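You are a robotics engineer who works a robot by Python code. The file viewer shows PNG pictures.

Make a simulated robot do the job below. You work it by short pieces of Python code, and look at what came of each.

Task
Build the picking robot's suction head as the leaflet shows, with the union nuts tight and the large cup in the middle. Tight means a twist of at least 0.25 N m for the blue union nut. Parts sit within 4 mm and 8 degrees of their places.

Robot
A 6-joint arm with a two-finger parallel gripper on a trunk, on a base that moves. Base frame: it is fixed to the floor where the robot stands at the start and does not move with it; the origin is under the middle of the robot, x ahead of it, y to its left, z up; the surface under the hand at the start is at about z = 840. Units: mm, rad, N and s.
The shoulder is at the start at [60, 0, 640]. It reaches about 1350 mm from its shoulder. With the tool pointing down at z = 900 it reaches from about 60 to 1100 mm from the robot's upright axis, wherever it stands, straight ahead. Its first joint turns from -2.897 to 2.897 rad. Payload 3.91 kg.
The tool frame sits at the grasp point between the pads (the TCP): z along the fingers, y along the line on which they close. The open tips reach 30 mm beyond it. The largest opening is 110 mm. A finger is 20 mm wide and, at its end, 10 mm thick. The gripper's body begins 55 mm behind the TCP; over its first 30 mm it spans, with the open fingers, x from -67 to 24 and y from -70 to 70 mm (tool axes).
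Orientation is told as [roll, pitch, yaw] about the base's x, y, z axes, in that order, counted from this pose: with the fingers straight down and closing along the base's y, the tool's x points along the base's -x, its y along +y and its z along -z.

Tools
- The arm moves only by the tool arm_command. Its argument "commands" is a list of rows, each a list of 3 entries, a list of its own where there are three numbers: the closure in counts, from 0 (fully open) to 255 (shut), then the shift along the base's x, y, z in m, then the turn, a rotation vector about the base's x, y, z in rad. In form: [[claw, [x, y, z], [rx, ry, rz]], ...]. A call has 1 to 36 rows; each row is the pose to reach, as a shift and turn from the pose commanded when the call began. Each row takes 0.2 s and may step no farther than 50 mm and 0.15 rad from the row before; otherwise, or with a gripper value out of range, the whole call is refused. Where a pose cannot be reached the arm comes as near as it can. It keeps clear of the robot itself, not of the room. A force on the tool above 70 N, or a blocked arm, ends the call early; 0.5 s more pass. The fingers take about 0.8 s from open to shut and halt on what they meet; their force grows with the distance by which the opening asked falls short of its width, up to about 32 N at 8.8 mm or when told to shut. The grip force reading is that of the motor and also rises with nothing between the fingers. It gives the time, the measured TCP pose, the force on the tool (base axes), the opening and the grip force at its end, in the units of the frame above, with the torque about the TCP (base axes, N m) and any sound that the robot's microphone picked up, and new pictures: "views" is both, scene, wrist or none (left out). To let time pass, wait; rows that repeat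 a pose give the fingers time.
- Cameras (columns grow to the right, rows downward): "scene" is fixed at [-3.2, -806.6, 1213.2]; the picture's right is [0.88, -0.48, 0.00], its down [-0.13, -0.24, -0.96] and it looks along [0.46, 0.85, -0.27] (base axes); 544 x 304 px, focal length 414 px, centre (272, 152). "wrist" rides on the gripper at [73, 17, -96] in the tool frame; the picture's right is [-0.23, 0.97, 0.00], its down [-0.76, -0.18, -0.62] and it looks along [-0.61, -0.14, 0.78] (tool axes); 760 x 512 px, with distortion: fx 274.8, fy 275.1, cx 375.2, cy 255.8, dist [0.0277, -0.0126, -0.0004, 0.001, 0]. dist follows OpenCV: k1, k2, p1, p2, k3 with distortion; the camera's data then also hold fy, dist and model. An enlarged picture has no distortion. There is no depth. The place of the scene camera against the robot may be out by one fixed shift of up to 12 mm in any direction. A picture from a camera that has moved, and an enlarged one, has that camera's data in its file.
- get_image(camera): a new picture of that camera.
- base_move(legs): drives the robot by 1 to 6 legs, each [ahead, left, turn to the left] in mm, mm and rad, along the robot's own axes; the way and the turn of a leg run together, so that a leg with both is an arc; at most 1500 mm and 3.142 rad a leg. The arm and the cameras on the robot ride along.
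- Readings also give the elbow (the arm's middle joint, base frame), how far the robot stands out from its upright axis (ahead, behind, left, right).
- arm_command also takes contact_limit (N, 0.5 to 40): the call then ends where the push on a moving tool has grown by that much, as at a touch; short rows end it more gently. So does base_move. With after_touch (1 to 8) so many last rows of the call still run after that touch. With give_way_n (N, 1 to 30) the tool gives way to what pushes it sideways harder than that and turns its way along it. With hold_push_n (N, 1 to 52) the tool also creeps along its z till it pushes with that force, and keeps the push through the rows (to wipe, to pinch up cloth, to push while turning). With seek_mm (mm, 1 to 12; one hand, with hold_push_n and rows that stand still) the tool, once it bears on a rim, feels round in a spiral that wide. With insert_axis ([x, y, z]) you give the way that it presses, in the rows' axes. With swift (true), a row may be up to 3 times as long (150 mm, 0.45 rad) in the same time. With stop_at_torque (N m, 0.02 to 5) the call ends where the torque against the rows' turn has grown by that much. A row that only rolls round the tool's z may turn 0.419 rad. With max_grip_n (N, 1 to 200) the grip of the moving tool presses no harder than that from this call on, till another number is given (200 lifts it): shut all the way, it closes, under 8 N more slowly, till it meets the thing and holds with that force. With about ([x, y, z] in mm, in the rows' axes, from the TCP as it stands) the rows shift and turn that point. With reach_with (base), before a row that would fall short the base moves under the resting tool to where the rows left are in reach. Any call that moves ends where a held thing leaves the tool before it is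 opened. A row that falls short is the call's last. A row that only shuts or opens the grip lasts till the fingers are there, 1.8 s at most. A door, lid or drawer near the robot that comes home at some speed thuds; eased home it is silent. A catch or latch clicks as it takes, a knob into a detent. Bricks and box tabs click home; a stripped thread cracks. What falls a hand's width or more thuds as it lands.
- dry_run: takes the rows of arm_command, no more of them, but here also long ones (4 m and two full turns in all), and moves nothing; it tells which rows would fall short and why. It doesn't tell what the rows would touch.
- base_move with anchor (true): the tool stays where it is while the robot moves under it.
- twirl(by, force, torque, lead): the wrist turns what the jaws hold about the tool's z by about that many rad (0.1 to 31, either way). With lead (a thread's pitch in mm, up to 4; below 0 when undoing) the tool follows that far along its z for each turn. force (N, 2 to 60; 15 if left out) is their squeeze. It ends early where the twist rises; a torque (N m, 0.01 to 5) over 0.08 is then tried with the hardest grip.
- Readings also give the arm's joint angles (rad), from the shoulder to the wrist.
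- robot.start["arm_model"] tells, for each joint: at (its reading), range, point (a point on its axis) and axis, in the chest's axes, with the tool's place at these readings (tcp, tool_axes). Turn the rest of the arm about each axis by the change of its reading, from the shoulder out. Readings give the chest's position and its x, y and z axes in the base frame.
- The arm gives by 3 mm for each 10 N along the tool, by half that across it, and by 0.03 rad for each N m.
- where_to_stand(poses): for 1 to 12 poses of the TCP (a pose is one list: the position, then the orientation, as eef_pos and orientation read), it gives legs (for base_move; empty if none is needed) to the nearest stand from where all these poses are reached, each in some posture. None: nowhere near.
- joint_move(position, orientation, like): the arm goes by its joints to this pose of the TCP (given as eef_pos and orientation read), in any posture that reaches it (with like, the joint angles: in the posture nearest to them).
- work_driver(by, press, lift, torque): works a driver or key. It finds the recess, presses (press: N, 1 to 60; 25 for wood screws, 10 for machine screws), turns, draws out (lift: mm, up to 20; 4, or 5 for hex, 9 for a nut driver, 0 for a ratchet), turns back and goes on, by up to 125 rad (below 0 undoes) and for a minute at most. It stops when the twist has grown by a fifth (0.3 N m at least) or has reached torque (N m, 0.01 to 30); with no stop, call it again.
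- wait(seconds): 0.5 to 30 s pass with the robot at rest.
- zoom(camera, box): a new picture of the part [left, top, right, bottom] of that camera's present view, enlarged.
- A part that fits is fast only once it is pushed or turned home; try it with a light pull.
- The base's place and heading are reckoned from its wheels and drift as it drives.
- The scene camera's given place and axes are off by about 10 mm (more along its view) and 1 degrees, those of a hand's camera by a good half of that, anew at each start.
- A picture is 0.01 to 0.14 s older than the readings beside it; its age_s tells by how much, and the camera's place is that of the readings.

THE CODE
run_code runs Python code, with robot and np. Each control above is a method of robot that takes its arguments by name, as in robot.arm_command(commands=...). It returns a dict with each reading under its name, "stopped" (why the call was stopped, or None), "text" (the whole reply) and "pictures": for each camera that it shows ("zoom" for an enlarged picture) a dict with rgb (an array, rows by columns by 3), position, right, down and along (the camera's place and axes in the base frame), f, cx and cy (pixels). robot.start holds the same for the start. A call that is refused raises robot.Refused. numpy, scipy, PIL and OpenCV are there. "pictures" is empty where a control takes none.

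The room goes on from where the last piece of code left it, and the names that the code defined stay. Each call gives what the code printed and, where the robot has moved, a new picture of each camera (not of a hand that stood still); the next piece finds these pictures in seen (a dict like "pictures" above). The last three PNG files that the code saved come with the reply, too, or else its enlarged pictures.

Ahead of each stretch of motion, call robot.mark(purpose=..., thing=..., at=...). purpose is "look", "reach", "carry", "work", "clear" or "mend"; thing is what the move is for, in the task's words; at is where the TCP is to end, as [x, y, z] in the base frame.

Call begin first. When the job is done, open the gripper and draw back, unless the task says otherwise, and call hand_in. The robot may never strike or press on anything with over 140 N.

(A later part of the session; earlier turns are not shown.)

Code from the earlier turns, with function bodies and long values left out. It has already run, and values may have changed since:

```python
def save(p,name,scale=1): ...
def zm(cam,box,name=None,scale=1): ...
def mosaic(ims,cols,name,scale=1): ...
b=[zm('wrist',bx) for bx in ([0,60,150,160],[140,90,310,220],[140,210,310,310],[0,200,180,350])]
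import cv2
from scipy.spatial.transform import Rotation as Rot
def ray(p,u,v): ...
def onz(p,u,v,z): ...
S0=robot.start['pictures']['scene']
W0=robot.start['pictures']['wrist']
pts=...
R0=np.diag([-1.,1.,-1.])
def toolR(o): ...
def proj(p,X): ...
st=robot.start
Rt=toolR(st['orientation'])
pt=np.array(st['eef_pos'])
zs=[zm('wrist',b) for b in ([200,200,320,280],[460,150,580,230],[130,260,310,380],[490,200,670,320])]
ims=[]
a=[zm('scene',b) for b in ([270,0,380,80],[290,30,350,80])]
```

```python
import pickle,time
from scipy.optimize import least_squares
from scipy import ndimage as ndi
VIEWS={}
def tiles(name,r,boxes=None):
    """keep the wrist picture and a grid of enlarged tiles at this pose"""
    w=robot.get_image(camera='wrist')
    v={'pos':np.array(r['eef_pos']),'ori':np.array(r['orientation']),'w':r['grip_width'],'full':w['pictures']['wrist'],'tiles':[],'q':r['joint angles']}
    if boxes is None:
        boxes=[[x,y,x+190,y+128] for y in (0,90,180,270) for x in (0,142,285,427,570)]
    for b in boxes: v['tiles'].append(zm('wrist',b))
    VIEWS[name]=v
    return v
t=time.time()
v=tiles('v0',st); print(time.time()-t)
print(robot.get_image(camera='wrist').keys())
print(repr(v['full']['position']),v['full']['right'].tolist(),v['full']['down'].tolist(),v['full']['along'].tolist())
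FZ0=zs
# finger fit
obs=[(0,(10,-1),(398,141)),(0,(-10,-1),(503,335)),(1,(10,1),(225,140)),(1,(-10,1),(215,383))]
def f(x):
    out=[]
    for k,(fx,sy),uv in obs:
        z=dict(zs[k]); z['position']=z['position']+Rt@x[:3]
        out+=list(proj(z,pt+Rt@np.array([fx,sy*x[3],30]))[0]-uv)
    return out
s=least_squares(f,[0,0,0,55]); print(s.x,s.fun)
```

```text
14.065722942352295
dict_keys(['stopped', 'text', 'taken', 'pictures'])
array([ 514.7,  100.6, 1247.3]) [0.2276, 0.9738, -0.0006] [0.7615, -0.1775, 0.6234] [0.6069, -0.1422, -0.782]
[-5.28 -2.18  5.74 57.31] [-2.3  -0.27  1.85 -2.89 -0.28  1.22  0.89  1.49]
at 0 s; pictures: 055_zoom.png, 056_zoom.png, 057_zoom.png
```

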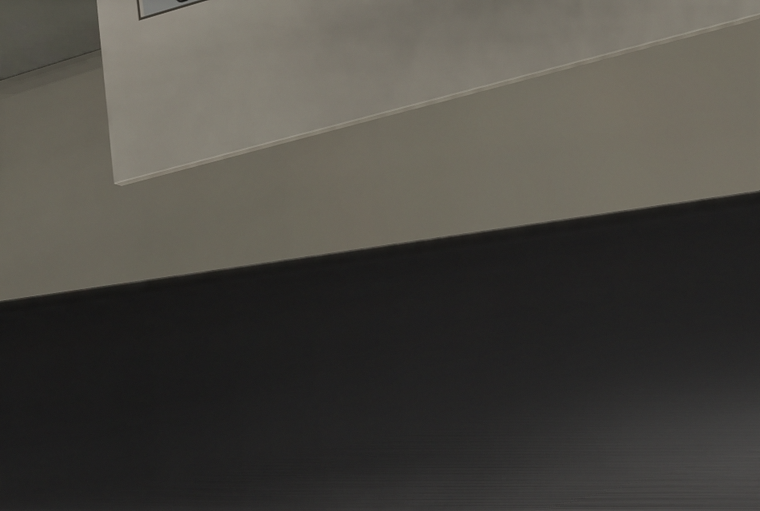

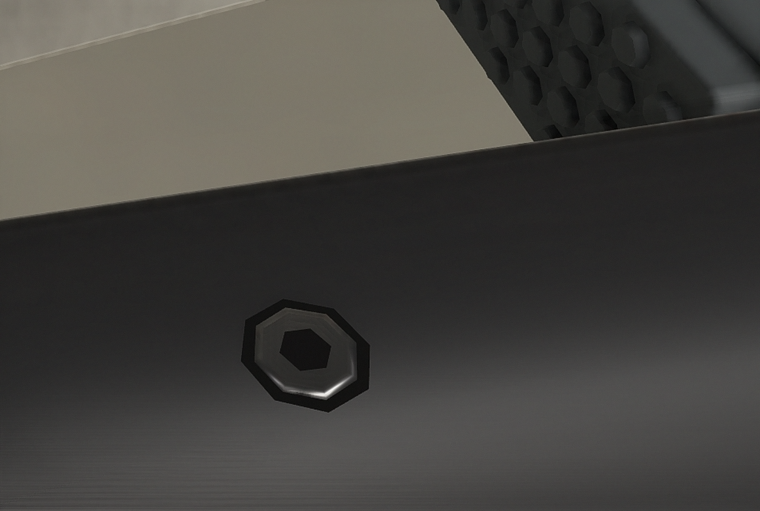

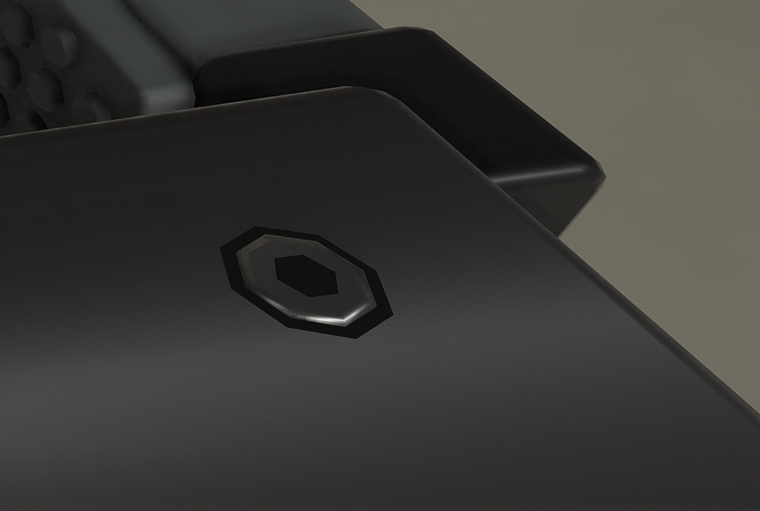

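```python
class G: pass
G.cmd=np.array(st['eef_pos'],float); G.R=Rot.from_euler('xyz',st['orientation']); G.claw=0.; G.r=st
LOG=[]
def cl(w): return float(np.clip(255*(1-w/110.),0,255))
def brief(r):
    print('t',r['time_s'],'pos',r['eef_pos'],'ori',r['orientation'],'F',r['ft_force'],'T',r['torque'],'w',r['grip_width'],'gf',r['grasp_force'],'stop',r['stopped'],{k:r[k] for k in r if k not in ('stopped','text','time_s','eef_pos','orientation','ft_force','torque','grip_width','grasp_force','joint angles','elbow','robot x, y, heading','stands out','chest position','chest axes','pictures')})
def path_pts(P,blend):
    """polyline with rounded corners, densely sampled"""
    P=[np.array(p,float) for p in P]
    Q=[P[0]]
    for p in P[1:]:
        if np.linalg.norm(p-Q[-1])>1e-6: Q.append(p)
    P=Q
    if len(P)==1: return np.array([P[0],P[0]])
    out=[P[0]]
    for i in range(1,len(P)-1):
        a,b,c=P[i-1],P[i],P[i+1]
        la,lc=np.linalg.norm(b-a),np.linalg.norm(c-b)
        da=min(blend,la*(0.5 if i>1 else 0.7)); dc=min(blend,lc*(0.5 if i<len(P)-2 else 0.7))
        s=b+(a-b)/la*da; e=b+(c-b)/lc*dc
        for t in np.linspace(0,1,12): out.append((1-t)**2*s+2*t*(1-t)*b+t*t*e)
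    out.append(P[-1]); return np.array(out)
def plan(wps,yaw=None,w=None,vmax=45.,acc=16.,blend=50.,rot=None,wspan=(0.,0.8),rspan=(0.,1.),hold=0,nmin=1):
    if np.ndim(wps[0])==0: wps=[wps]
    D=path_pts([G.cmd]+list(wps),blend)
    s=np.r_[0,np.cumsum(np.linalg.norm(np.diff(D,axis=0),axis=1))]; L=s[-1]
    Rn=G.R if (yaw is None and rot is None) else (rot if rot is not None else Rot.from_euler('z',yaw))
    rv=(Rn*G.R.inv()).as_rotvec(); ang=np.linalg.norm(rv)
    c1=G.claw if w is None else cl(w)
    for n in range(nmin,37):
        k=np.arange(n); prof=np.minimum(np.minimum((k+0.7)*acc,(n-k-0.4)*acc),vmax)
        if prof.sum()<L: continue
        fr=np.cumsum(prof)/prof.sum()
        rf=np.clip((fr-rspan[0])/(rspan[1]-rspan[0]),0,1)
        if np.max(np.diff(np.r_[0,rf]))*ang<=0.14: break
    else: raise Exception('too long')
    wf=np.clip((fr-wspan[0])/(wspan[1]-wspan[0]),0,1)
    rows=[]
    for f_,r_,w_ in zip(fr,rf,wf):
        p=np.array([np.interp(f_*L,s,D[:,j]) for j in range(3)])
        rows.append([float(G.claw+(c1-G.claw)*w_),((p-G.cmd)/1000).tolist(),(rv*r_).tolist()])
    rows+= [rows[-1]]*hold
    return rows
def run(rows,show=True,**kw):
    r=robot.arm_command(commands=rows,**kw)
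    if r['stopped'] or kw.get('hold_push_n') or kw.get('give_way_n'):
        G.cmd=np.array(r['eef_pos'],float); G.R=Rot.from_euler('xyz',r['orientation'])
    else:
        G.cmd=G.cmd+np.array(rows[-1][1])*1000; G.R=Rot.from_rotvec(rows[-1][2])*G.R
    G.claw=rows[-1][0]; G.r=r
    LOG.append({k:v for k,v in r.items() if k!='pictures'})
    if show: brief(r); print('   cmd',G.cmd,G.R.as_euler('xyz').round(4).tolist())
    return r
def go(wps,kw=None,**k): return run(plan(wps,**k),**(kw or {}))
def tiny(): save(np.zeros((8,8,3),np.uint8),'n.png')
robot.mark(purpose='reach',thing='green ring',at=[275,-135,871])
r=go([370,40,1140],w=85,yaw=0)
v=tiles('v1',r); tiny()
Rt=toolR(r['orientation']); print(Rt.T@(v['full']['position']-r['eef_pos']))
```

```text
t 2.0 pos [368.8, 41.3, 1141.5] ori [0.001, 0.0, 0.001] F [0.0, 0.2, -0.4] T [0.01, -0.02, 0.0] w 85.1 gf 0.0 stop None {"joints allow a turn about the tool's z of": [2.618, -2.967]}
   cmd [ 370.   40. 1140.] [-0.0, 0.0, 0.0]
[ 74.58  16.87 -96.08]
at 2 s; pictures: scene, wrist, n.png
```

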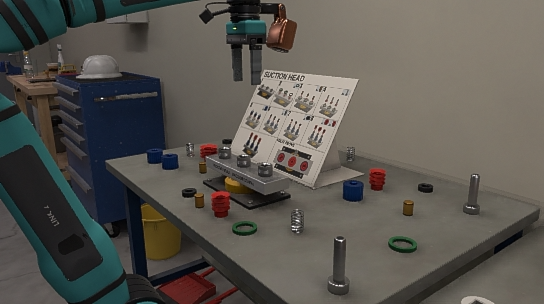

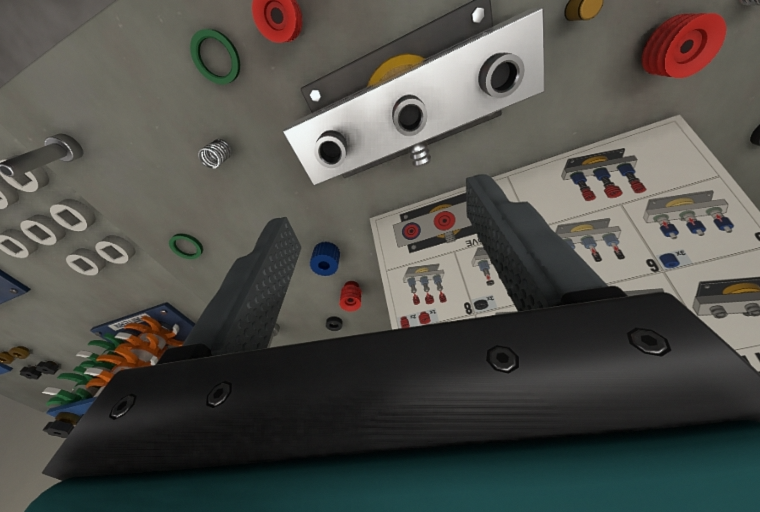

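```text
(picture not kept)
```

```python
v=VIEWS['v1']
print(v['full']['position'],v['full']['right'].tolist(),v['full']['down'].tolist(),v['full']['along'].tolist(),r['robot x, y, heading'],r['chest position'],r['chest axes'],r['joint angles'])
b=[zm('wrist',bx) for bx in ([270,110,396,195],[350,75,476,160],[440,30,566,115],[150,10,276,95])]
v['tiles']+=b
mosaic(b,2,'a.png')
b=[zm('wrist',bx) for bx in ([220,195,346,280],[430,155,556,240],[260,0,386,115],[440,0,566,85])]
v['tiles']+=b
mosaic(b,2,'b.png')
```

```text
[ 294.2   58.  1237.6] [0.227, 0.9739, 0.001] [0.7614, -0.178, 0.6233] [0.6073, -0.1407, -0.7819] [0.8, 0.3, -0.001] [60.7, -1.4, 639.9] [[1.0, 0.0, -0.0006], [0.0, 1.0, 0.0001], [0.0006, -0.0001, 1.0]] [-0.129, -0.452, 0.0, 1.822, 0.0, 1.77, 0.131]
at 2 s; pictures: a.png, b.png
```

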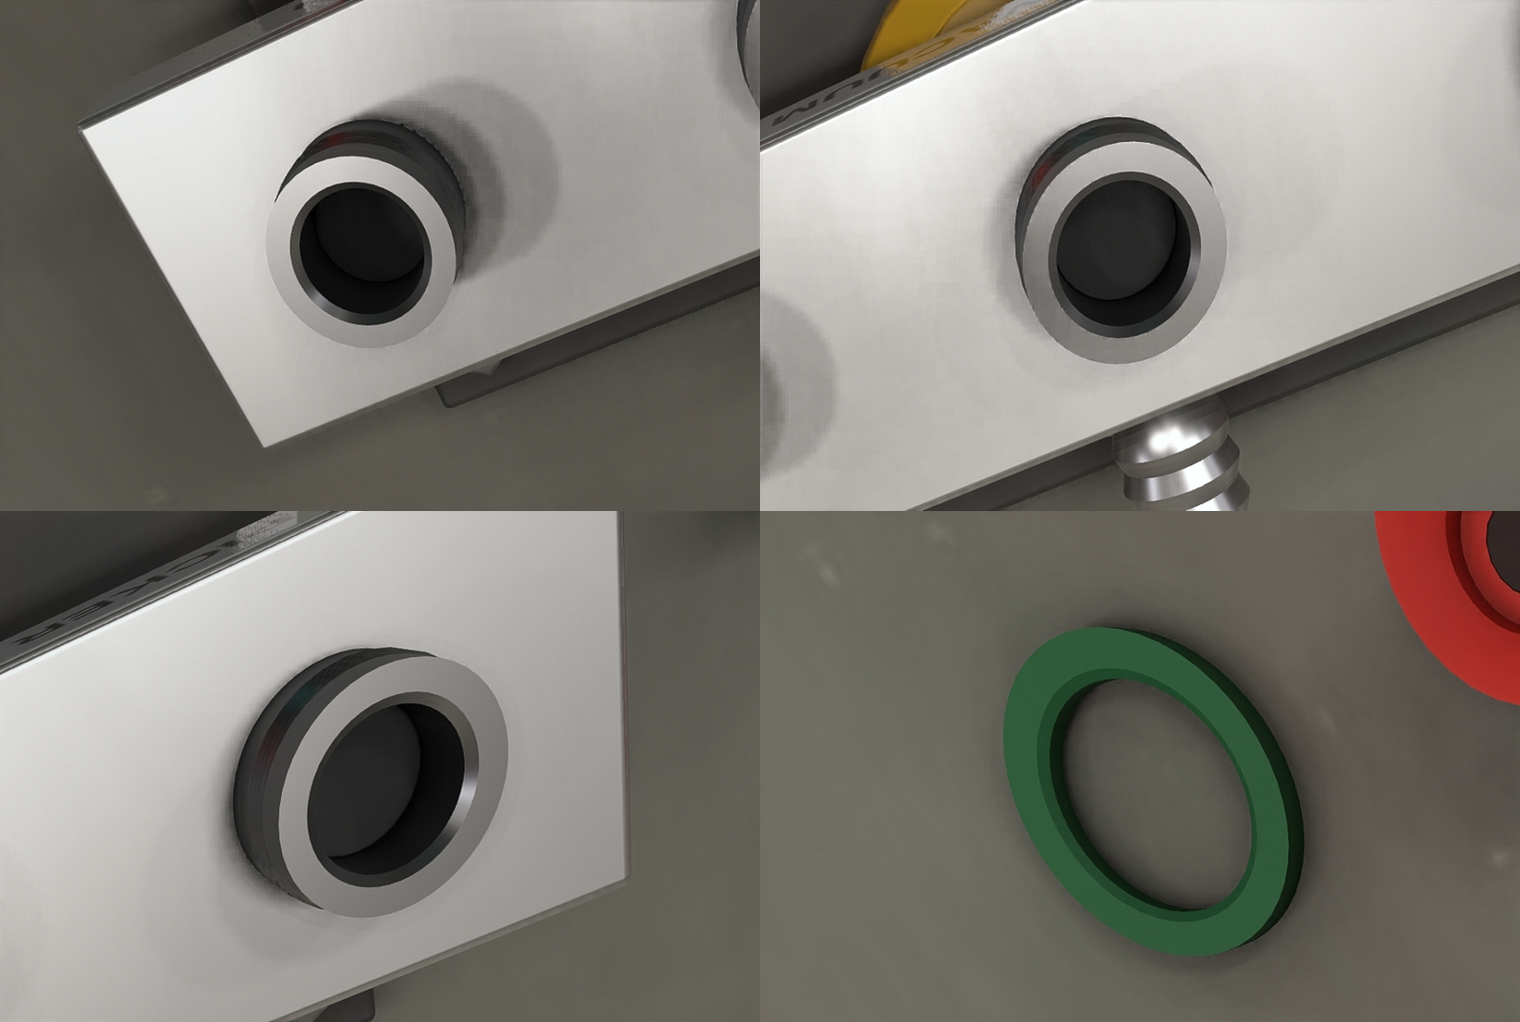

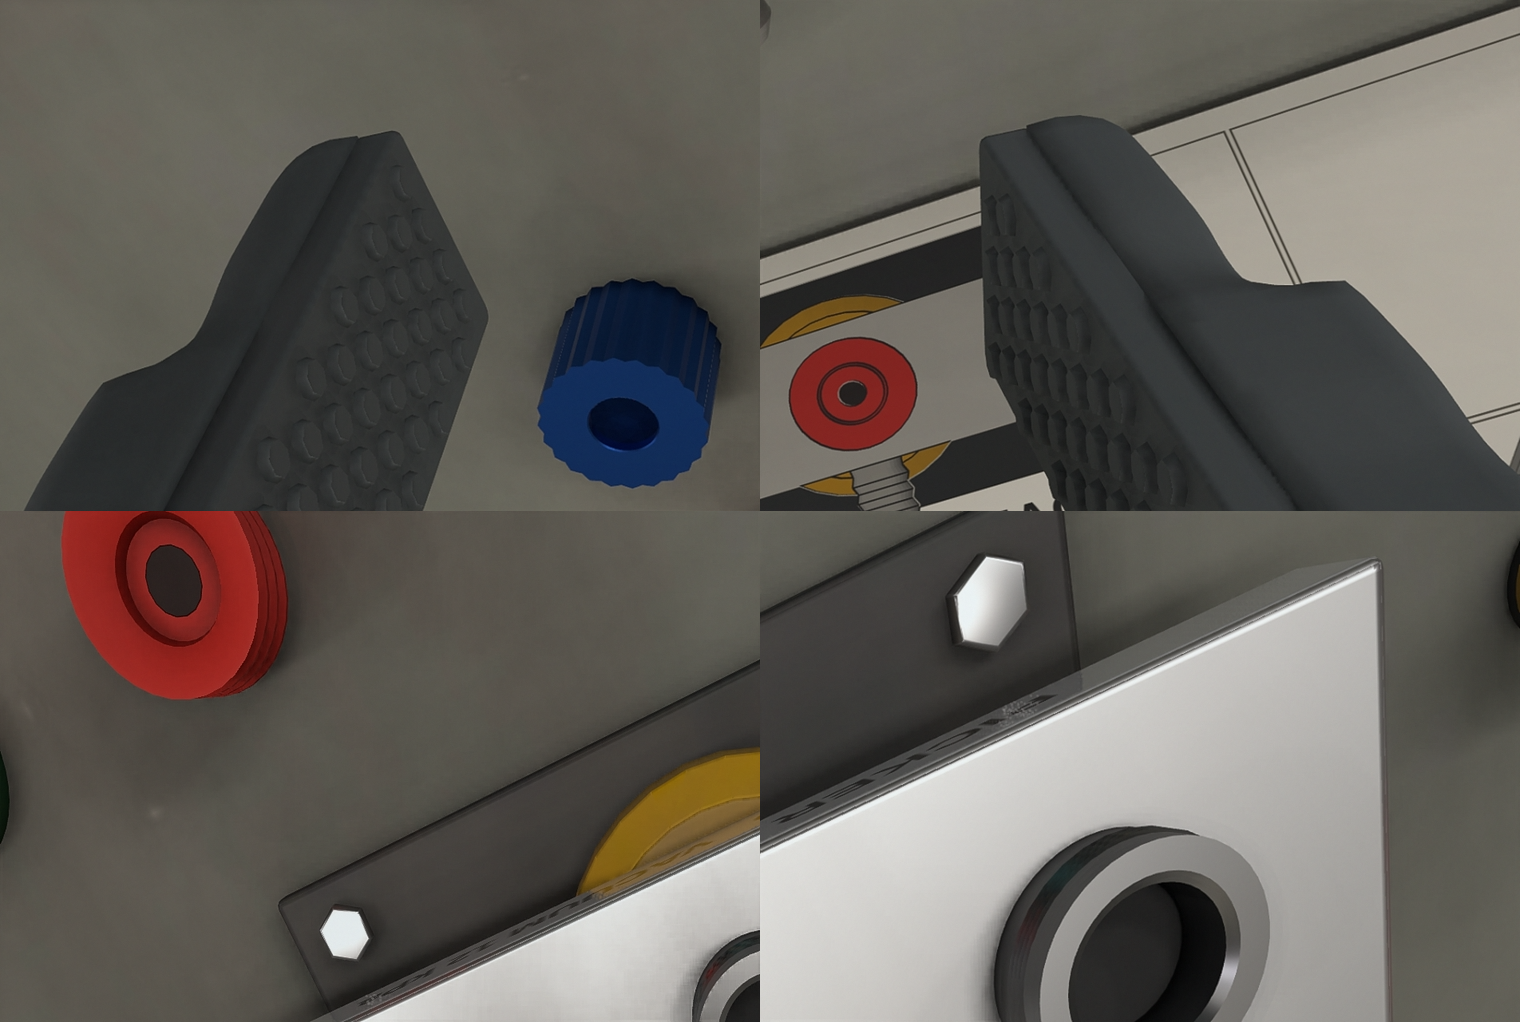

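```python
w1=VIEWS['v1']['full']
print(onz(w1,215,56,846),[onz(w1,*uv,915) for uv in ((330,151),(410,117),(505,76))])
r=go([290,-85,1000],w=68)
v=tiles('v2',r); tiny()
Rt=toolR(r['orientation']); print(Rt.T@(v['full']['position']-r['eef_pos']),r['chest position'])
```

```text
[ 272.33 -124.95  846.  ] [array([383.31, -15.76, 915.  ]), array([369.23,  78.84, 915.  ]), array([354.82, 174.46, 915.  ])]
t 4.1 pos [285.9, -85.8, 1000.9] ori [0.0, -0.002, 0.0] F [-0.3, 0.1, -0.4] T [-0.01, -0.01, -0.04] w 67.8 gf 0.1 stop None {"joints allow a turn about the tool's z of": [3.316, -2.618]}
   cmd [ 290.  -85. 1000.] [-0.0, 0.0, 0.0]
[ 71.61  19.5  -95.64] [60.4, -1.2, 640.0]
at 4 s; pictures: scene, wrist, n.png
```

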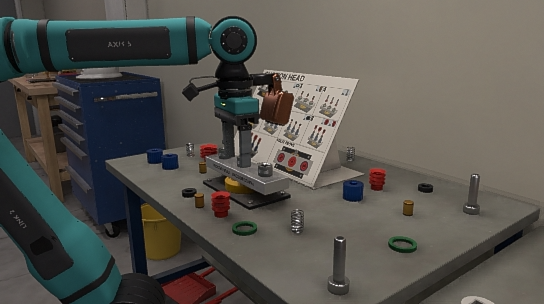

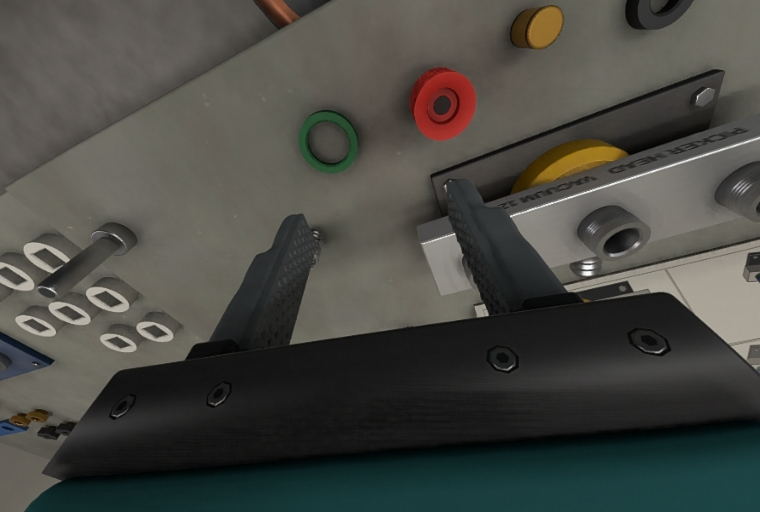

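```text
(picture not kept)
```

```python
CAL=np.zeros(6)   # true camera = given camera shifted (camera axes) and turned
def camM(p):
    M=np.array([p['right'],p['down'],p['along']],float).T
    u,_,vt=np.linalg.svd(M); return u@vt
def corr(p,cal=None):
    cal=CAL if cal is None else cal
    M=camM(p); q=dict(p); q['position']=np.array(p['position'])+M@cal[:3]
    M2=M@Rot.from_rotvec(cal[3:6]).as_matrix(); q['right'],q['down'],q['along']=M2.T
    return q
def sample(v,X,order=1):
    """colour at 3D points from the sharpest picture of view v that holds them"""
    X=np.asarray(X,float); sh=X.shape[:-1]; X=X.reshape(-1,3)
    out=np.full((len(X),3),np.nan); 
    pics=([v['full']] if 'full' in v else [])+v['tiles']
    C=v.get('fix',corr)
    info=[]
    for i,p in enumerate(pics):
        q=C(p); uv=proj(q,X); h,w=p['rgb'].shape[:2]
        ok=(uv[:,0]>=1)&(uv[:,0]<=w-2)&(uv[:,1]>=1)&(uv[:,1]<=h-2)&((X-q['position'])@q['along']>0)
        if ok.any(): info.append((p['f']*(0.5+ok.mean())*(0.1 if p.get('dist') is not None else 1),i,uv,ok))
    done=np.zeros(len(X),bool)
    for _,i,uv,ok in sorted(info,key=lambda t:-t[0]):
        m=ok&~done
        if not m.any(): continue
        for c in range(3): out[m,c]=ndi.map_coordinates(pics[i]['rgb'][...,c].astype(np.float32),[uv[m,1]+PO,uv[m,0]+PO],order=order)
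        done|=m
    return out.reshape(sh+(3,))
PO=-0.5
def rect(v,c,half=30,res=0.15):
    a=np.arange(-half,half,res)
    Y,X=np.meshgrid(c[1]-a,c[0]-a)   # up = +x, left = +y
    return np.nan_to_num(sample(v,np.stack([X,Y,np.full_like(X,c[2])],-1)))
def rpx(c,P,half=30,res=0.15):
    P=np.atleast_2d(P); return np.c_[(c[1]-P[:,1]+half)/res,(c[0]-P[:,0]+half)/res]
def find_circle(v,c,rs,search=8.,half=None,res=0.2,cap=25.):
    half=half or max(rs)+search+2
    im=rect(v,c,half,res); g=ndi.gaussian_filter(im,(1.2,1.2,0))
    gy=np.gradient(g,axis=0); gx=np.gradient(g,axis=1)
    J=[(gx*gx).sum(2),(gx*gy).sum(2),(gy*gy).sum(2)]
    mag=np.sqrt(J[0]+J[2])+1e-6; wgt=np.minimum(mag,cap/6)/mag**2
    A=((J[0]-J[2])*wgt).astype(np.float32); B=(2*J[1]*wgt).astype(np.float32)
    best=(-1e9,)
    n=im.shape[0]; k=int(search/res); m=int(round(half/res))
    for r_ in rs:
        rp=r_/res; s=int(rp+3); yy,xx=np.mgrid[-s:s+1,-s:s+1]; d=np.hypot(xx,yy); ring=np.exp(-(d-rp)**2/2.); ring/=ring.sum(); th=np.arctan2(yy,xx)
        sc=cv2.filter2D(A,-1,(ring*np.cos(2*th)).astype(np.float32))+cv2.filter2D(B,-1,(ring*np.sin(2*th)).astype(np.float32))
        sub=sc[m-k:m+k+1,m-k:m+k+1]; i,j=np.unravel_index(sub.argmax(),sub.shape)
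        if sub[i,j]>best[0]: best=(sub[i,j],np.array([c[0]-((i+m-k)*res-half),c[1]-((j+m-k)*res-half),c[2]]),r_)
    return best[1],best[2],best[0]
def edges(v,c,r_,win=0.6,n=120,arc=None,minc=2.):
    th=np.linspace(0,2*np.pi,n,endpoint=False) if arc is None else np.radians(np.concatenate([np.linspace(a,b,max(4,int(n*(b-a)/360))) for a,b in arc]))
    d=np.arange(-win-0.4,win+0.4,0.04)
    offs=np.array([-1,-0.5,0,0.5,1])*0.35/r_
    T=th[:,None,None]+offs[None,:,None]; RR=r_+d[None,None,:]
    X=np.stack([c[0]+RR*np.cos(T),c[1]+RR*np.sin(T),np.full(T.shape[:2]+(len(d),),c[2])],-1)
    I=sample(v,X).mean(1)
    g=np.linalg.norm(ndi.gaussian_filter1d(I,3,axis=1,order=1,mode='nearest'),axis=2)/0.04*0.3
    g[:,np.abs(d)>win]=0; bad=np.isnan(g).any(1); g=np.nan_to_num(g)
    k=g.argmax(1); ok=(~bad)&(g.max(1)>minc)&(np.abs(d[k])<win-0.05)
    rr=r_+d[k]; return np.c_[c[0]+rr*np.cos(th),c[1]+rr*np.sin(th),np.full(len(th),c[2])][ok]
def cfit(P,c,r_,fixr=False):
    f=lambda x:np.hypot(P[:,0]-x[0],P[:,1]-x[1])-(r_ if fixr else x[2])
    s=least_squares(f,[c[0],c[1],r_],loss='cauchy',f_scale=0.08); e=f(s.x)
    return np.array([s.x[0],s.x[1],c[2]]),(r_ if fixr else s.x[2]),np.abs(e)<0.2
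def circle(v,c,rs,search=8.,arc=None,fixr=False):
    if search>0: c,r_,sc=find_circle(v,np.array(c,float),np.atleast_1d(rs),search)
    else: c=np.array(c,float); r_=float(np.atleast_1d(rs)[0])
    for win in (0.8,0.45):
        P=edges(v,c,r_,win,arc=arc); c,r_,inl=cfit(P,c,r_,fixr)
    P=P[inl]
    q=v.get('fix',corr)(v['full'] if 'full' in v else v['tiles'][0]); rays=(P-q['position'])@camM(q); rays/=np.linalg.norm(rays,axis=1)[:,None]
    return dict(c=c,r=r_,P=P,rays=rays,n=len(P))
def showfit(v,fit,half=None,px=380,label='',gain=1.3):
    half=half or fit['r']+10; res=2*half/px
    im=np.clip(rect(v,fit['c'],half,res)*gain,0,255).astype(np.uint8).copy()
    for u in rpx(fit['c'],fit['P'],half,res): cv2.circle(im,(int(round(u[0])),int(round(u[1]))),1,(255,255,0),-1)
    cv2.putText(im,label,(4,16),0,0.5,(0,255,255),1); return im
w0,w1,w2=[VIEWS[k]['full'] for k in('v0','v1','v2')]
def tri(rs):
    A=np.zeros((3,3));b=np.zeros(3)
    for o,d in rs: M=np.eye(3)-np.outer(d,d); A+=M; b+=M@o
    X=np.linalg.solve(A,b); return X,[round(float(np.linalg.norm(np.cross(X-o,d))),2) for o,d in rs]
print('ringA',tri([ray(w1,214,56),ray(w2,328,142)]))
print('port1',tri([ray(w1,410.6,117),ray(w2,622.5,239)]))
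print('cupB',tri([ray(w1,289,10.5),ray(w2,442,105)]))
print('nutC',tri([ray(w0,232,134),ray(w1,323.5,265)]))
print('ringB',tri([ray(w0,52,114),ray(w1,185.5,245.5)]))
print('stemA',tri([ray(w1,4,170),ray(w2,47,291)]))
tiny()
```

```text
ringA (array([ 272.92, -120.45,  858.39]), [0.24, 0.24])
port1 (array([364.98,  78.05, 934.48]), [0.18, 0.18])
cupB (array([261.31, -24.92, 867.75]), [5.03, 5.03])
nutC (array([568.26, -95.06, 883.93]), [0.16, 0.16])
ringB (array([ 497.82, -327.07,  850.88]), [0.41, 0.41])
stemA (array([ 315.13, -372.99,  934.88]), [1.4, 1.4])
at 4 s; pictures: n.png
```

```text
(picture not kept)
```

```python
V=VIEWS
def zoom_at(v,X,rad=30.,maxz=6.):
    q=corr(v['full']); X=np.array(X,float)
    pts=proj(q,X+rad*np.array([[1,0,0],[-1,0,0],[0,1,0],[0,-1,0],[.7,.7,0],[.7,-.7,0],[-.7,.7,0],[-.7,-.7,0]]))
    c=(pts.min(0)+pts.max(0))/2; e=np.maximum(pts.max(0)-pts.min(0),[760/maxz,512/maxz])
    b=[max(0,c[0]-e[0]/2),max(0,c[1]-e[1]/2),min(760,c[0]+e[0]/2),min(512,c[1]+e[1]/2)]
    z=zm('wrist',[int(round(x)) for x in b]); v['tiles'].append(z); return z
for X in ([273,-120,858],[365,78,934],[261,-25,885],[315,-373,934],[240,45,870]): zoom_at(V['v2'],X,25)
FZ2=[zm('wrist',b) for b in ([230,190,356,275],[410,160,536,245])]
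OBS=[]; ims=[]
def ob(vn,name,c,rs,search=6,arc=None,keep=True):
    fit=circle(V[vn],c,rs,search,arc); ims.append(showfit(V[vn],fit,label=f"{vn} {name} r{fit['r']:.1f}"))
    print(vn,name,fit['c'],round(fit['r'],2),fit['n'])
    if keep: OBS.append((vn,name,fit))
    return fit
ob('v1','ringA',[272.9,-120.4,858],np.arange(21,26,.3))
ob('v2','ringA',[272.9,-120.4,858],np.arange(21,26,.3))
ob('v1','port1',[365,78,934.5],np.arange(14,18,.3))
ob('v2','port1',[365,78,934.5],np.arange(14,18,.3))
ob('v1','port0',onz(w1,330,151,934.5),np.arange(14,18,.3))
ob('v1','port2',onz(w1,505,76,934.5),np.arange(14,18,.3))
ob('v0','ringB',[497.8,-327,852],np.arange(21,26,.3))
ob('v1','ringB',[497.8,-327,852],np.arange(21,26,.3))
ob('v0','nutC',[568.3,-95,884],np.arange(7,11,.3))
ob('v1','nutC',[568.3,-95,884],np.arange(7,11,.3))
ob('v1','cupB',onz(w1,275,14,895),np.arange(16,22,.3))
ob('v2','cupB',onz(w2,442,105,895),np.arange(16,22,.3))
mosaic(ims,4,'a.png')
```

```text
v1 ringA [ 274.47 -121.15  858.  ] 24.85 120
v2 ringA [ 275.42 -121.27  858.  ] 24.66 118
v1 port1 [365.76  77.83 934.5 ] 16.92 113
v2 port1 [368.73  79.12 934.5 ] 16.93 114
v1 port0 [379.7  -11.97 934.5 ] 16.97 119
v1 port2 [351.92 167.34 934.5 ] 16.89 116
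v0 ringB [ 499.63 -330.89  852.  ] 25.39 119
v1 ringB [ 501.65 -329.55  852.  ] 25.4 111
v0 nutC [570.31 -96.04 884.  ] 10.11 111
v1 nutC [569.8  -95.07 884.  ] 9.75 105
v1 cupB [260.16 -30.69 895.  ] 19.93 80
v2 cupB [261.64 -31.   895.  ] 19.78 118
at 4 s; pictures: a.png
```

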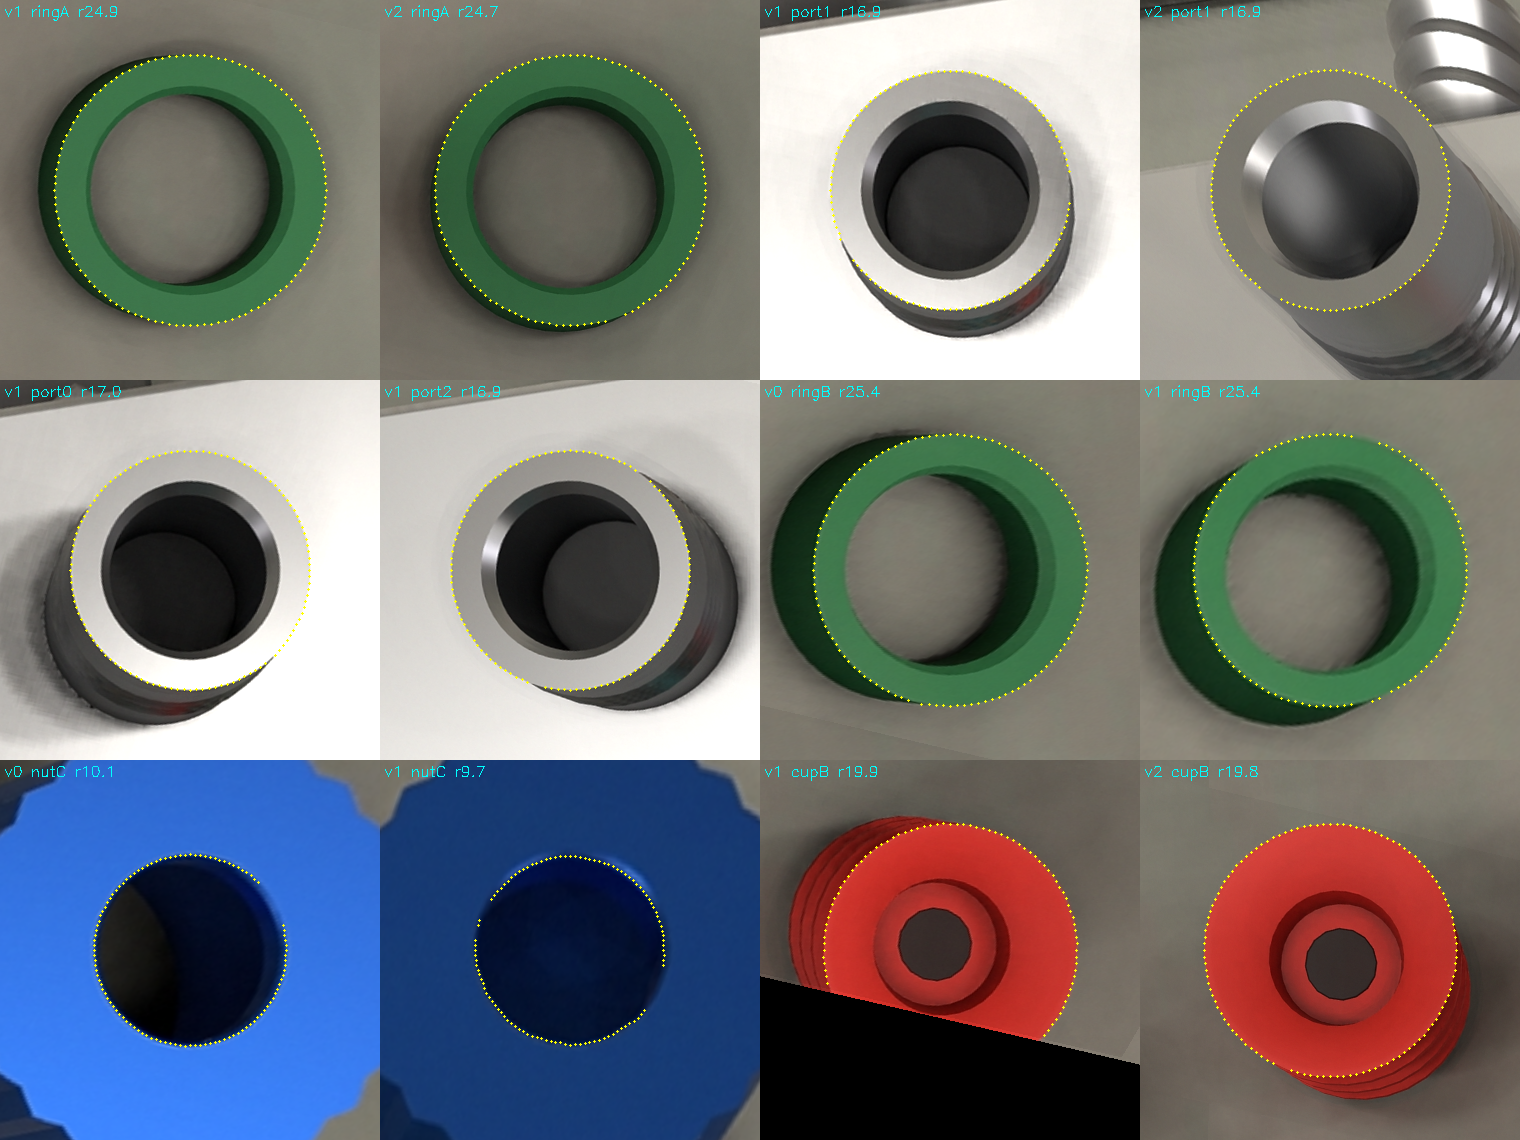

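```python
FZ1=V['v1']['tiles'][24:26]
def crop(z,u,v_,h=40,s=4,gain=2.0):
    im=np.clip(z['rgb'][int(v_-h):int(v_+h),int(u-h):int(u+h)].astype(float)*gain,0,255).astype(np.uint8)
    im=cv2.resize(im,None,fx=s,fy=s,interpolation=cv2.INTER_CUBIC)
    cv2.drawMarker(im,(h*s,h*s),(255,0,0),cv2.MARKER_CROSS,12,1); return im
mosaic(FZ2,2,'a.png')
mosaic([crop(FZ0[0],398,141),crop(FZ0[0],503,335),crop(FZ0[1],225,140),crop(FZ0[1],215,383),crop(FZ1[0],397,132),crop(FZ1[0],488,316),crop(FZ1[1],221,138),crop(FZ1[1],227,373)],4,'b.png')
```

```text
at 4 s; pictures: a.png, b.png
```

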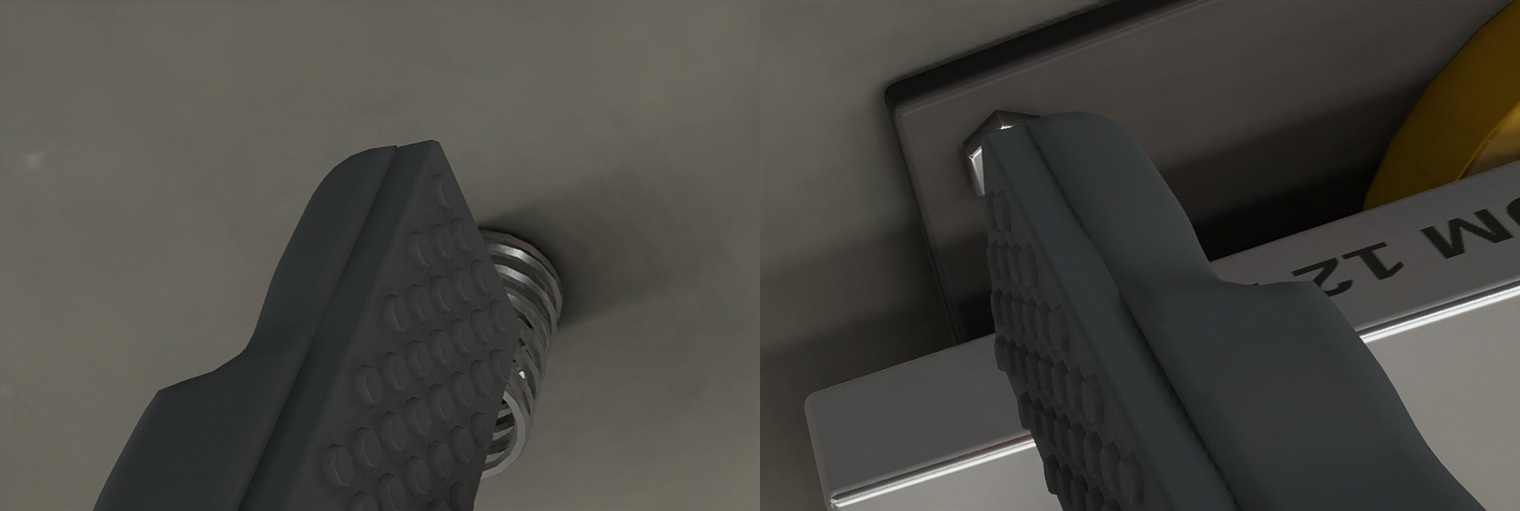

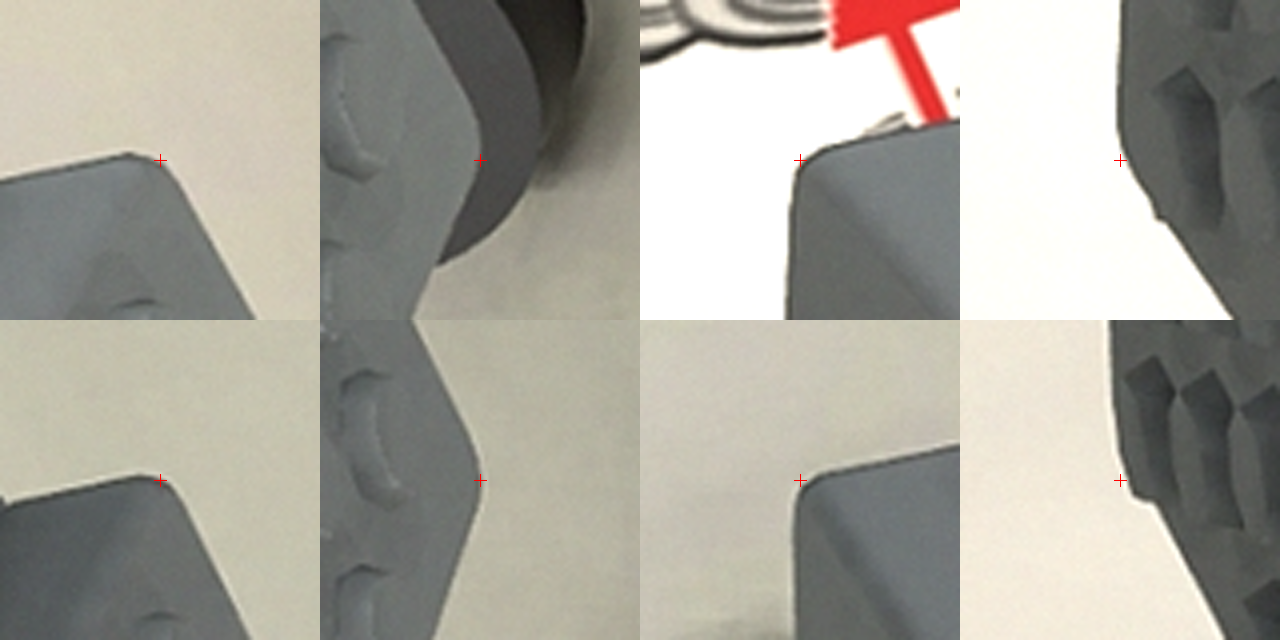

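```python
FOBS=[(FZ0[0],110,-1,1,(398,141)),(FZ0[0],110,-1,-1,(503,333)),(FZ0[1],110,1,1,(225,140)),(FZ0[1],110,1,-1,(215,380)),
(FZ1[0],85,-1,1,(398,133)),(FZ1[0],85,-1,-1,(488,315)),(FZ1[1],85,1,1,(221,139)),(FZ1[1],85,1,-1,(228,371)),
(FZ2[0],68,-1,1,(436,141)),(FZ2[0],68,-1,-1,(520,320)),(FZ2[1],68,1,1,(224,137))]
def mount():
    Rs=[];ts=[]
    for k,v in VIEWS.items():
        Rt=toolR(v['ori']); Rs.append(Rt.T@camM(v['full'])); ts.append(Rt.T@(v['full']['position']-v['pos']))
    return Rot.from_matrix(np.array(Rs)).mean().as_matrix(),np.mean(ts,0),np.std(ts,0)
RTC,TTC,sd=mount(); print(RTC.round(4).tolist(),TTC,sd)
TTC=np.array([73.3,17.2,-96.])
def toolpose(p):
    Rt=camM(p)@RTC.T; return np.array(p['position'])-Rt@TTC,Rt
def kind(n): return n.rstrip('ABC012')
def BA(obs,sp=0.15,sr=0.0003,verbose=True,fing=True,samez=('ring','port')):
    names=sorted({n for _,n,_ in obs}); kinds=sorted({kind(n) for n in names}); vs=sorted({v for v,_,_ in obs})
    x0=list(CAL)+[9.7,0.5,30.]
    for n in names: x0+=list([f['c'] for _,m,f in obs if m==n][-1])
    for k in kinds: x0.append([f['r'] for _,m,f in obs if kind(m)==k][-1])
    x0+=[0.]*(6*len(vs)); x0=np.array(x0); o1=9; o2=o1+3*len(names); o3=o2+len(kinds)
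    Ms={v:camM(VIEWS[v]['full']) for v in vs}
    def res(x,split=False):
        out=[]; cams={}
        for j,v in enumerate(vs):
            e=x[o3+6*j:o3+6*j+6]; M=Ms[v]
            cams[v]=(VIEWS[v]['full']['position']+M@x[:3]+e[:3],Rot.from_rotvec(e[3:]).as_matrix()@M@Rot.from_rotvec(x[3:6]).as_matrix())
        for v,n,f in obs:
            o,M=cams[v]; i=names.index(n); c=x[o1+3*i:o1+3*i+3]; r_=x[o2+kinds.index(kind(n))]
            d=f['rays'][::4]@M.T; t=(c[2]-o[2])/d[:,2]; P=o+d*t[:,None]
            out.append((np.hypot(P[:,0]-c[0],P[:,1]-c[1])-r_)/(t*0.0006))
        if split: return out
        if fing:
            for z,w_,sy,sx,uv in FOBS:
                p_,Rt=toolpose(z); out.append((proj(corr(z,x[:6]),p_+Rt@np.array([sx*x[6],sy*(w_/2+x[7]),x[8]]))[0]-uv)/2.5)
        out.append([(x[6]-9.7)/.3,(x[7]-.5)/1.,(x[8]-29.7)/.5]); out.append(x[:3]/6); out.append(x[3:6]/0.012)
        e=x[o3:].reshape(-1,6); out.append((e[:,:3]/sp).ravel()); out.append((e[:,3:]/sr).ravel())
        for k in samez:
            zz=[x[o1+3*i+2] for i,n in enumerate(names) if kind(n)==k]
            if len(zz)>1: out.append((np.array(zz)-np.mean(zz))/0.2)
        return np.concatenate([np.ravel(a) for a in out])
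    s=least_squares(res,x0,x_scale='jac'); x=s.x
    cov=np.linalg.inv(s.jac.T@s.jac); sg=np.sqrt(np.diag(cov))
    out={n:x[o1+3*i:o1+3*i+3] for i,n in enumerate(names)}; rad={k:x[o2+i] for i,k in enumerate(kinds)}
    if verbose:
        print('cost',2*s.cost,len(s.fun),'cal',x[:3],x[3:6]*1000,'+-',sg[:3],sg[3:6]*1000,'finger',x[6:9])
        for i,n in enumerate(names): print(n,out[n],'+-',sg[o1+3*i:o1+3*i+3],'r',round(rad[kind(n)],2))
        for j,v in enumerate(vs): print(v,x[o3+6*j:o3+6*j+3],x[o3+6*j+3:o3+6*j+6]*1000)
        print([round(float(np.sqrt(np.mean(a**2))),2) for a in res(x,True)])
    return x[:6],out,rad
OBS=[o for o in OBS if not(o[0]=='v1' and o[1]=='nutC') and o[1]!='nutC']
cal,POS,RAD=BA(OBS)
print('cam shift in tool',RTC@cal[:3])
cal2,_,_=BA(OBS,fing=False)
```

```text
[[-0.2277, -0.7611, -0.6073], [0.9737, -0.1774, -0.1429], [0.001, -0.6239, 0.7815]] [ 73.66  18.18 -96.18] [1.45 1.07 0.48]
cost 69.45991972246864 339 cal [-1.63 -0.55  9.75] [-3.49  8.03 -0.04] +- [0.19 0.38 0.96] [1.16 1.19 0.69] finger [ 9.68  0.74 29.64]
cupB [267.7  -32.2  885.87] +- [0.49 0.21 0.97] r 19.95
port0 [386.16 -12.32 929.56] +- [0.49 0.23 0.98] r 16.82
port1 [372.04  76.55 929.62] +- [0.48 0.22 0.95] r 16.82
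port2 [357.94 165.44 929.55] +- [0.5  0.29 0.98] r 16.82
ringA [ 282.59 -123.23  846.85] +- [0.52 0.24 1.01] r 24.99
ringB [ 508.88 -325.8   846.9 ] +- [0.7  0.55 1.03] r 24.99
v0 [-0.04  0.06 -0.06] [ 0.18  0.09 -0.08]
v1 [ 0.26 -0.14  0.06] [-0.08 -0.33 -0.17]
v2 [-0.22  0.08 -0.  ] [-0.13  0.24  0.33]
[0.25, 0.25, 0.23, 0.5, 0.15, 0.15, 0.27, 0.44, 0.08, 0.21]
cam shift in tool [-5.13 -2.88  7.96]
cost 33.36447775700031 317 cal [ 0.16  0.44 -0.64] [-3.58  8.67 -0.63] +- [6.   6.   5.99] [1.17 1.27 0.85] finger [ 9.7  0.5 29.7]
cupB [262.6  -29.14 894.57] +- [6.01 6.01 6.  ] r 19.96
port0 [381.06  -9.17 938.28] +- [6.   6.02 6.  ] r 16.82
port1 [366.86  79.71 938.35] +- [6.   6.02 6.  ] r 16.82
port2 [352.69 168.6  938.28] +- [6.01 6.03 6.  ] r 16.82
ringA [ 277.58 -120.18  855.51] +- [6.01 6.01 6.01] r 25.0
ringB [ 504.12 -322.64  855.54] +- [6.03 6.04 6.01] r 25.0
v0 [-0.06  0.09 -0.08] [ 0.27  0.11 -0.1 ]
v1 [ 0.22 -0.11  0.08] [-0.09 -0.31 -0.18]
v2 [-0.16  0.02  0.  ] [-0.17  0.2   0.29]
[0.26, 0.25, 0.22, 0.5, 0.15, 0.15, 0.28, 0.45, 0.08, 0.21]
at 4 s; pictures: none, as the robot has not moved
```

```python
CAL=cal.copy()
def sync():
    p=robot.get_image(camera='wrist')['pictures']['wrist']; G.pic=p
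    t_,Rt=toolpose(p); G.cmd=t_; G.R=Rot.from_matrix(Rt@R0); return t_
def run(rows,show=True,**kw):
    aim=G.cmd+np.array(rows[-1][1])*1000
    r=robot.arm_command(commands=rows,**kw); G.claw=rows[-1][0]; G.r=r; sync()
    LOG.append({**{k:v for k,v in r.items() if k!='pictures'},'tcp':G.cmd.copy()})
    if show: rep(r,aim)
    return r
def rep(r,aim=None):
    ex={k:r[k] for k in r if k not in ('stopped','text','time_s','eef_pos','orientation','ft_force','torque','grip_width','grasp_force','joint angles','elbow','robot x, y, heading','stands out','chest position','chest axes','pictures',"joints allow a turn about the tool's z of")}
    print(f"t{r['time_s']} tcp",G.cmd,'' if aim is None else f'err {G.cmd-aim}','rpy',G.R.as_euler('xyz').round(3).tolist(),'F',r['ft_force'],'T',r['torque'],'w',r['grip_width'],'gf',r['grasp_force'],r['stopped'] or '',ex or '')
def view(name):
    v={'pos':np.array(G.r['eef_pos']),'ori':np.array(G.r['orientation']),'w':G.r['grip_width'],'full':G.pic,'tiles':[]}
    VIEWS[name]=v; return v
print(sync())
def model(v,z,circs,col=(255,255,0)):
    im=z['rgb'].copy(); q=v.get('fix',corr)(z); th=np.linspace(0,2*np.pi,72)
    for c,r_ in circs:
        for u in proj(q,np.c_[c[0]+r_*np.cos(th),c[1]+r_*np.sin(th),np.full(72,c[2])]): cv2.circle(im,(int(u[0]),int(u[1])),1,col,-1)
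    return im
ims=[]
c=POS['ringA']
ob('v2','x',c,np.arange(18.5,20,.2),search=1,keep=False)
ob('v2','x',c-[0,0,1.5],np.arange(16.5,18.2,.2),search=0.5,keep=False)
for dz in (6,7,8):
    P=edges(V['v0'],POS['ringB']-[0,0,dz],25,1.5,arc=[(60,120)]); print(dz,np.median(np.hypot(*(P-POS['ringB'])[:,:2].T)))
c=POS['port1']
ob('v1','x',c,np.arange(12,13.5,.2),search=1,keep=False)
ob('v1','x',c-[0,0,2],np.arange(10,11.5,.2),search=.5,keep=False)
mosaic(ims,4,'a.png')
z=V['v2']['tiles'][21]
z1=V['v1']['tiles'][20]; c0=POS['port0']
mosaic([model(V['v2'],z,[(c,16.8),(c-[0,0,22],16.8),(c-[0,0,26],16.8)]),model(V['v1'],z1,[(c0,16.8),(c0-[0,0,24],16.8),(c0-[0,0,18],10.5)])],2,'b.png')
print('bar corners',tri([ray(corr(z1),80,128),ray(corr(FZ2[1]),72,502)]))
```

```text
[ 287.58  -83.5  1000.54]
v2 x [ 282.84 -123.29  846.85] 19.28 120
v2 x [ 282.84 -123.28  845.35] 17.79 119
6 26.380000000000035
7 25.579999999999984
8 24.62000000000001
v1 x [371.63  76.76 929.62] 12.57 120
v1 x [371.76  76.79 927.62] 11.09 120
bar corners (array([359.61, -60.86, 904.8 ]), [0.43, 0.43])
at 4 s; pictures: a.png, b.png
```

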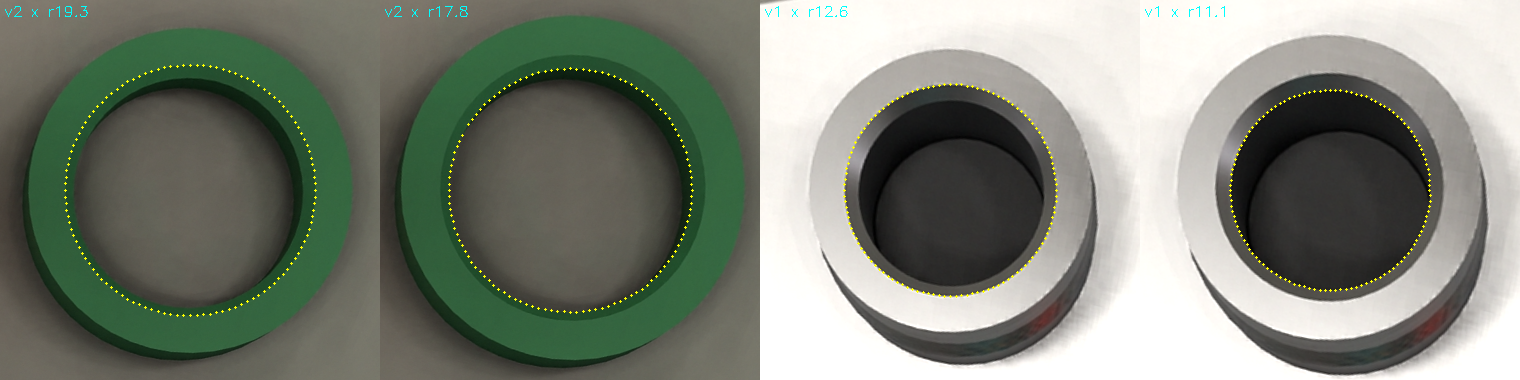

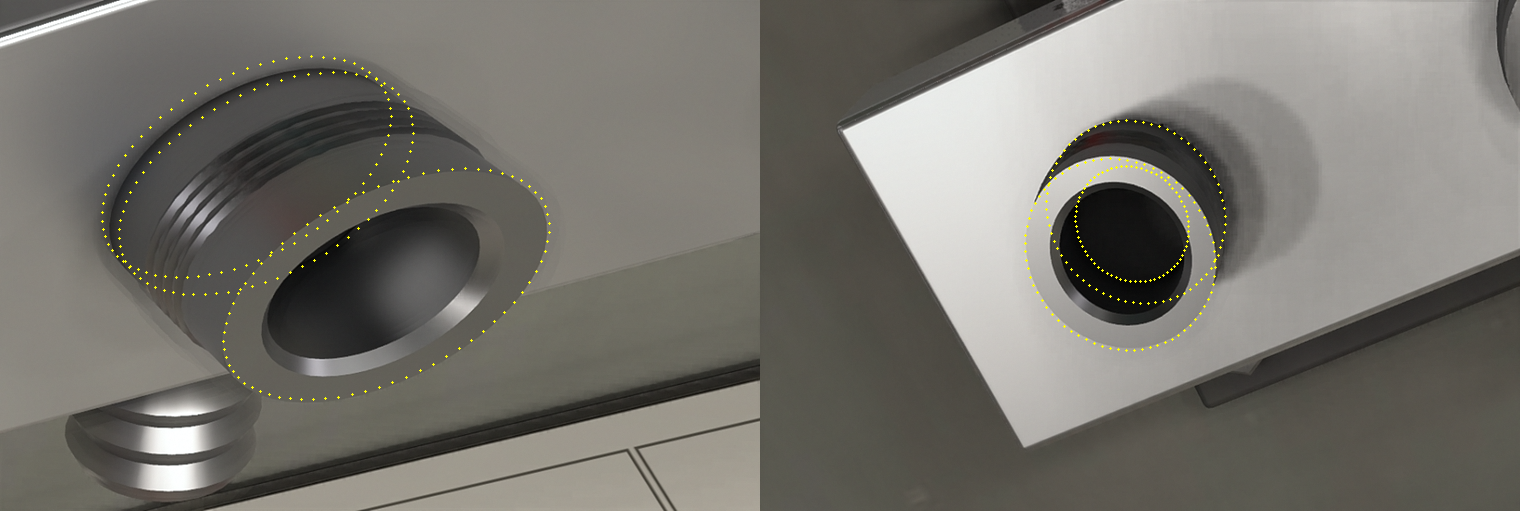

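```python
robot.mark(purpose='reach',thing='green ring',at=[282.7,-123.3,871])
r=go([[282.7,-123.3,925],[282.7,-123.3,871.2]],w=64,yaw=0,acc=11)
v=view('g1'); z=zoom_at(v,POS['ringA'],36); ims=[]
ob('g1','ringA',POS['ringA'],np.arange(24.5,25.6,.25),search=3)
mosaic([z,ims[0]],2,'a.png')
```

```text
t6.2 tcp [ 282.24 -124.28  871.34] err [-0.46 -0.98  0.14] rpy [0.001, 0.002, 0.002] F [-0.3, 0.5, -0.5] T [0.01, 0.01, 0.0] w 64.6 gf 0.0  
g1 ringA [ 280.34 -123.99  846.85] 25.03 120
at 6 s; pictures: scene, wrist, a.png
```

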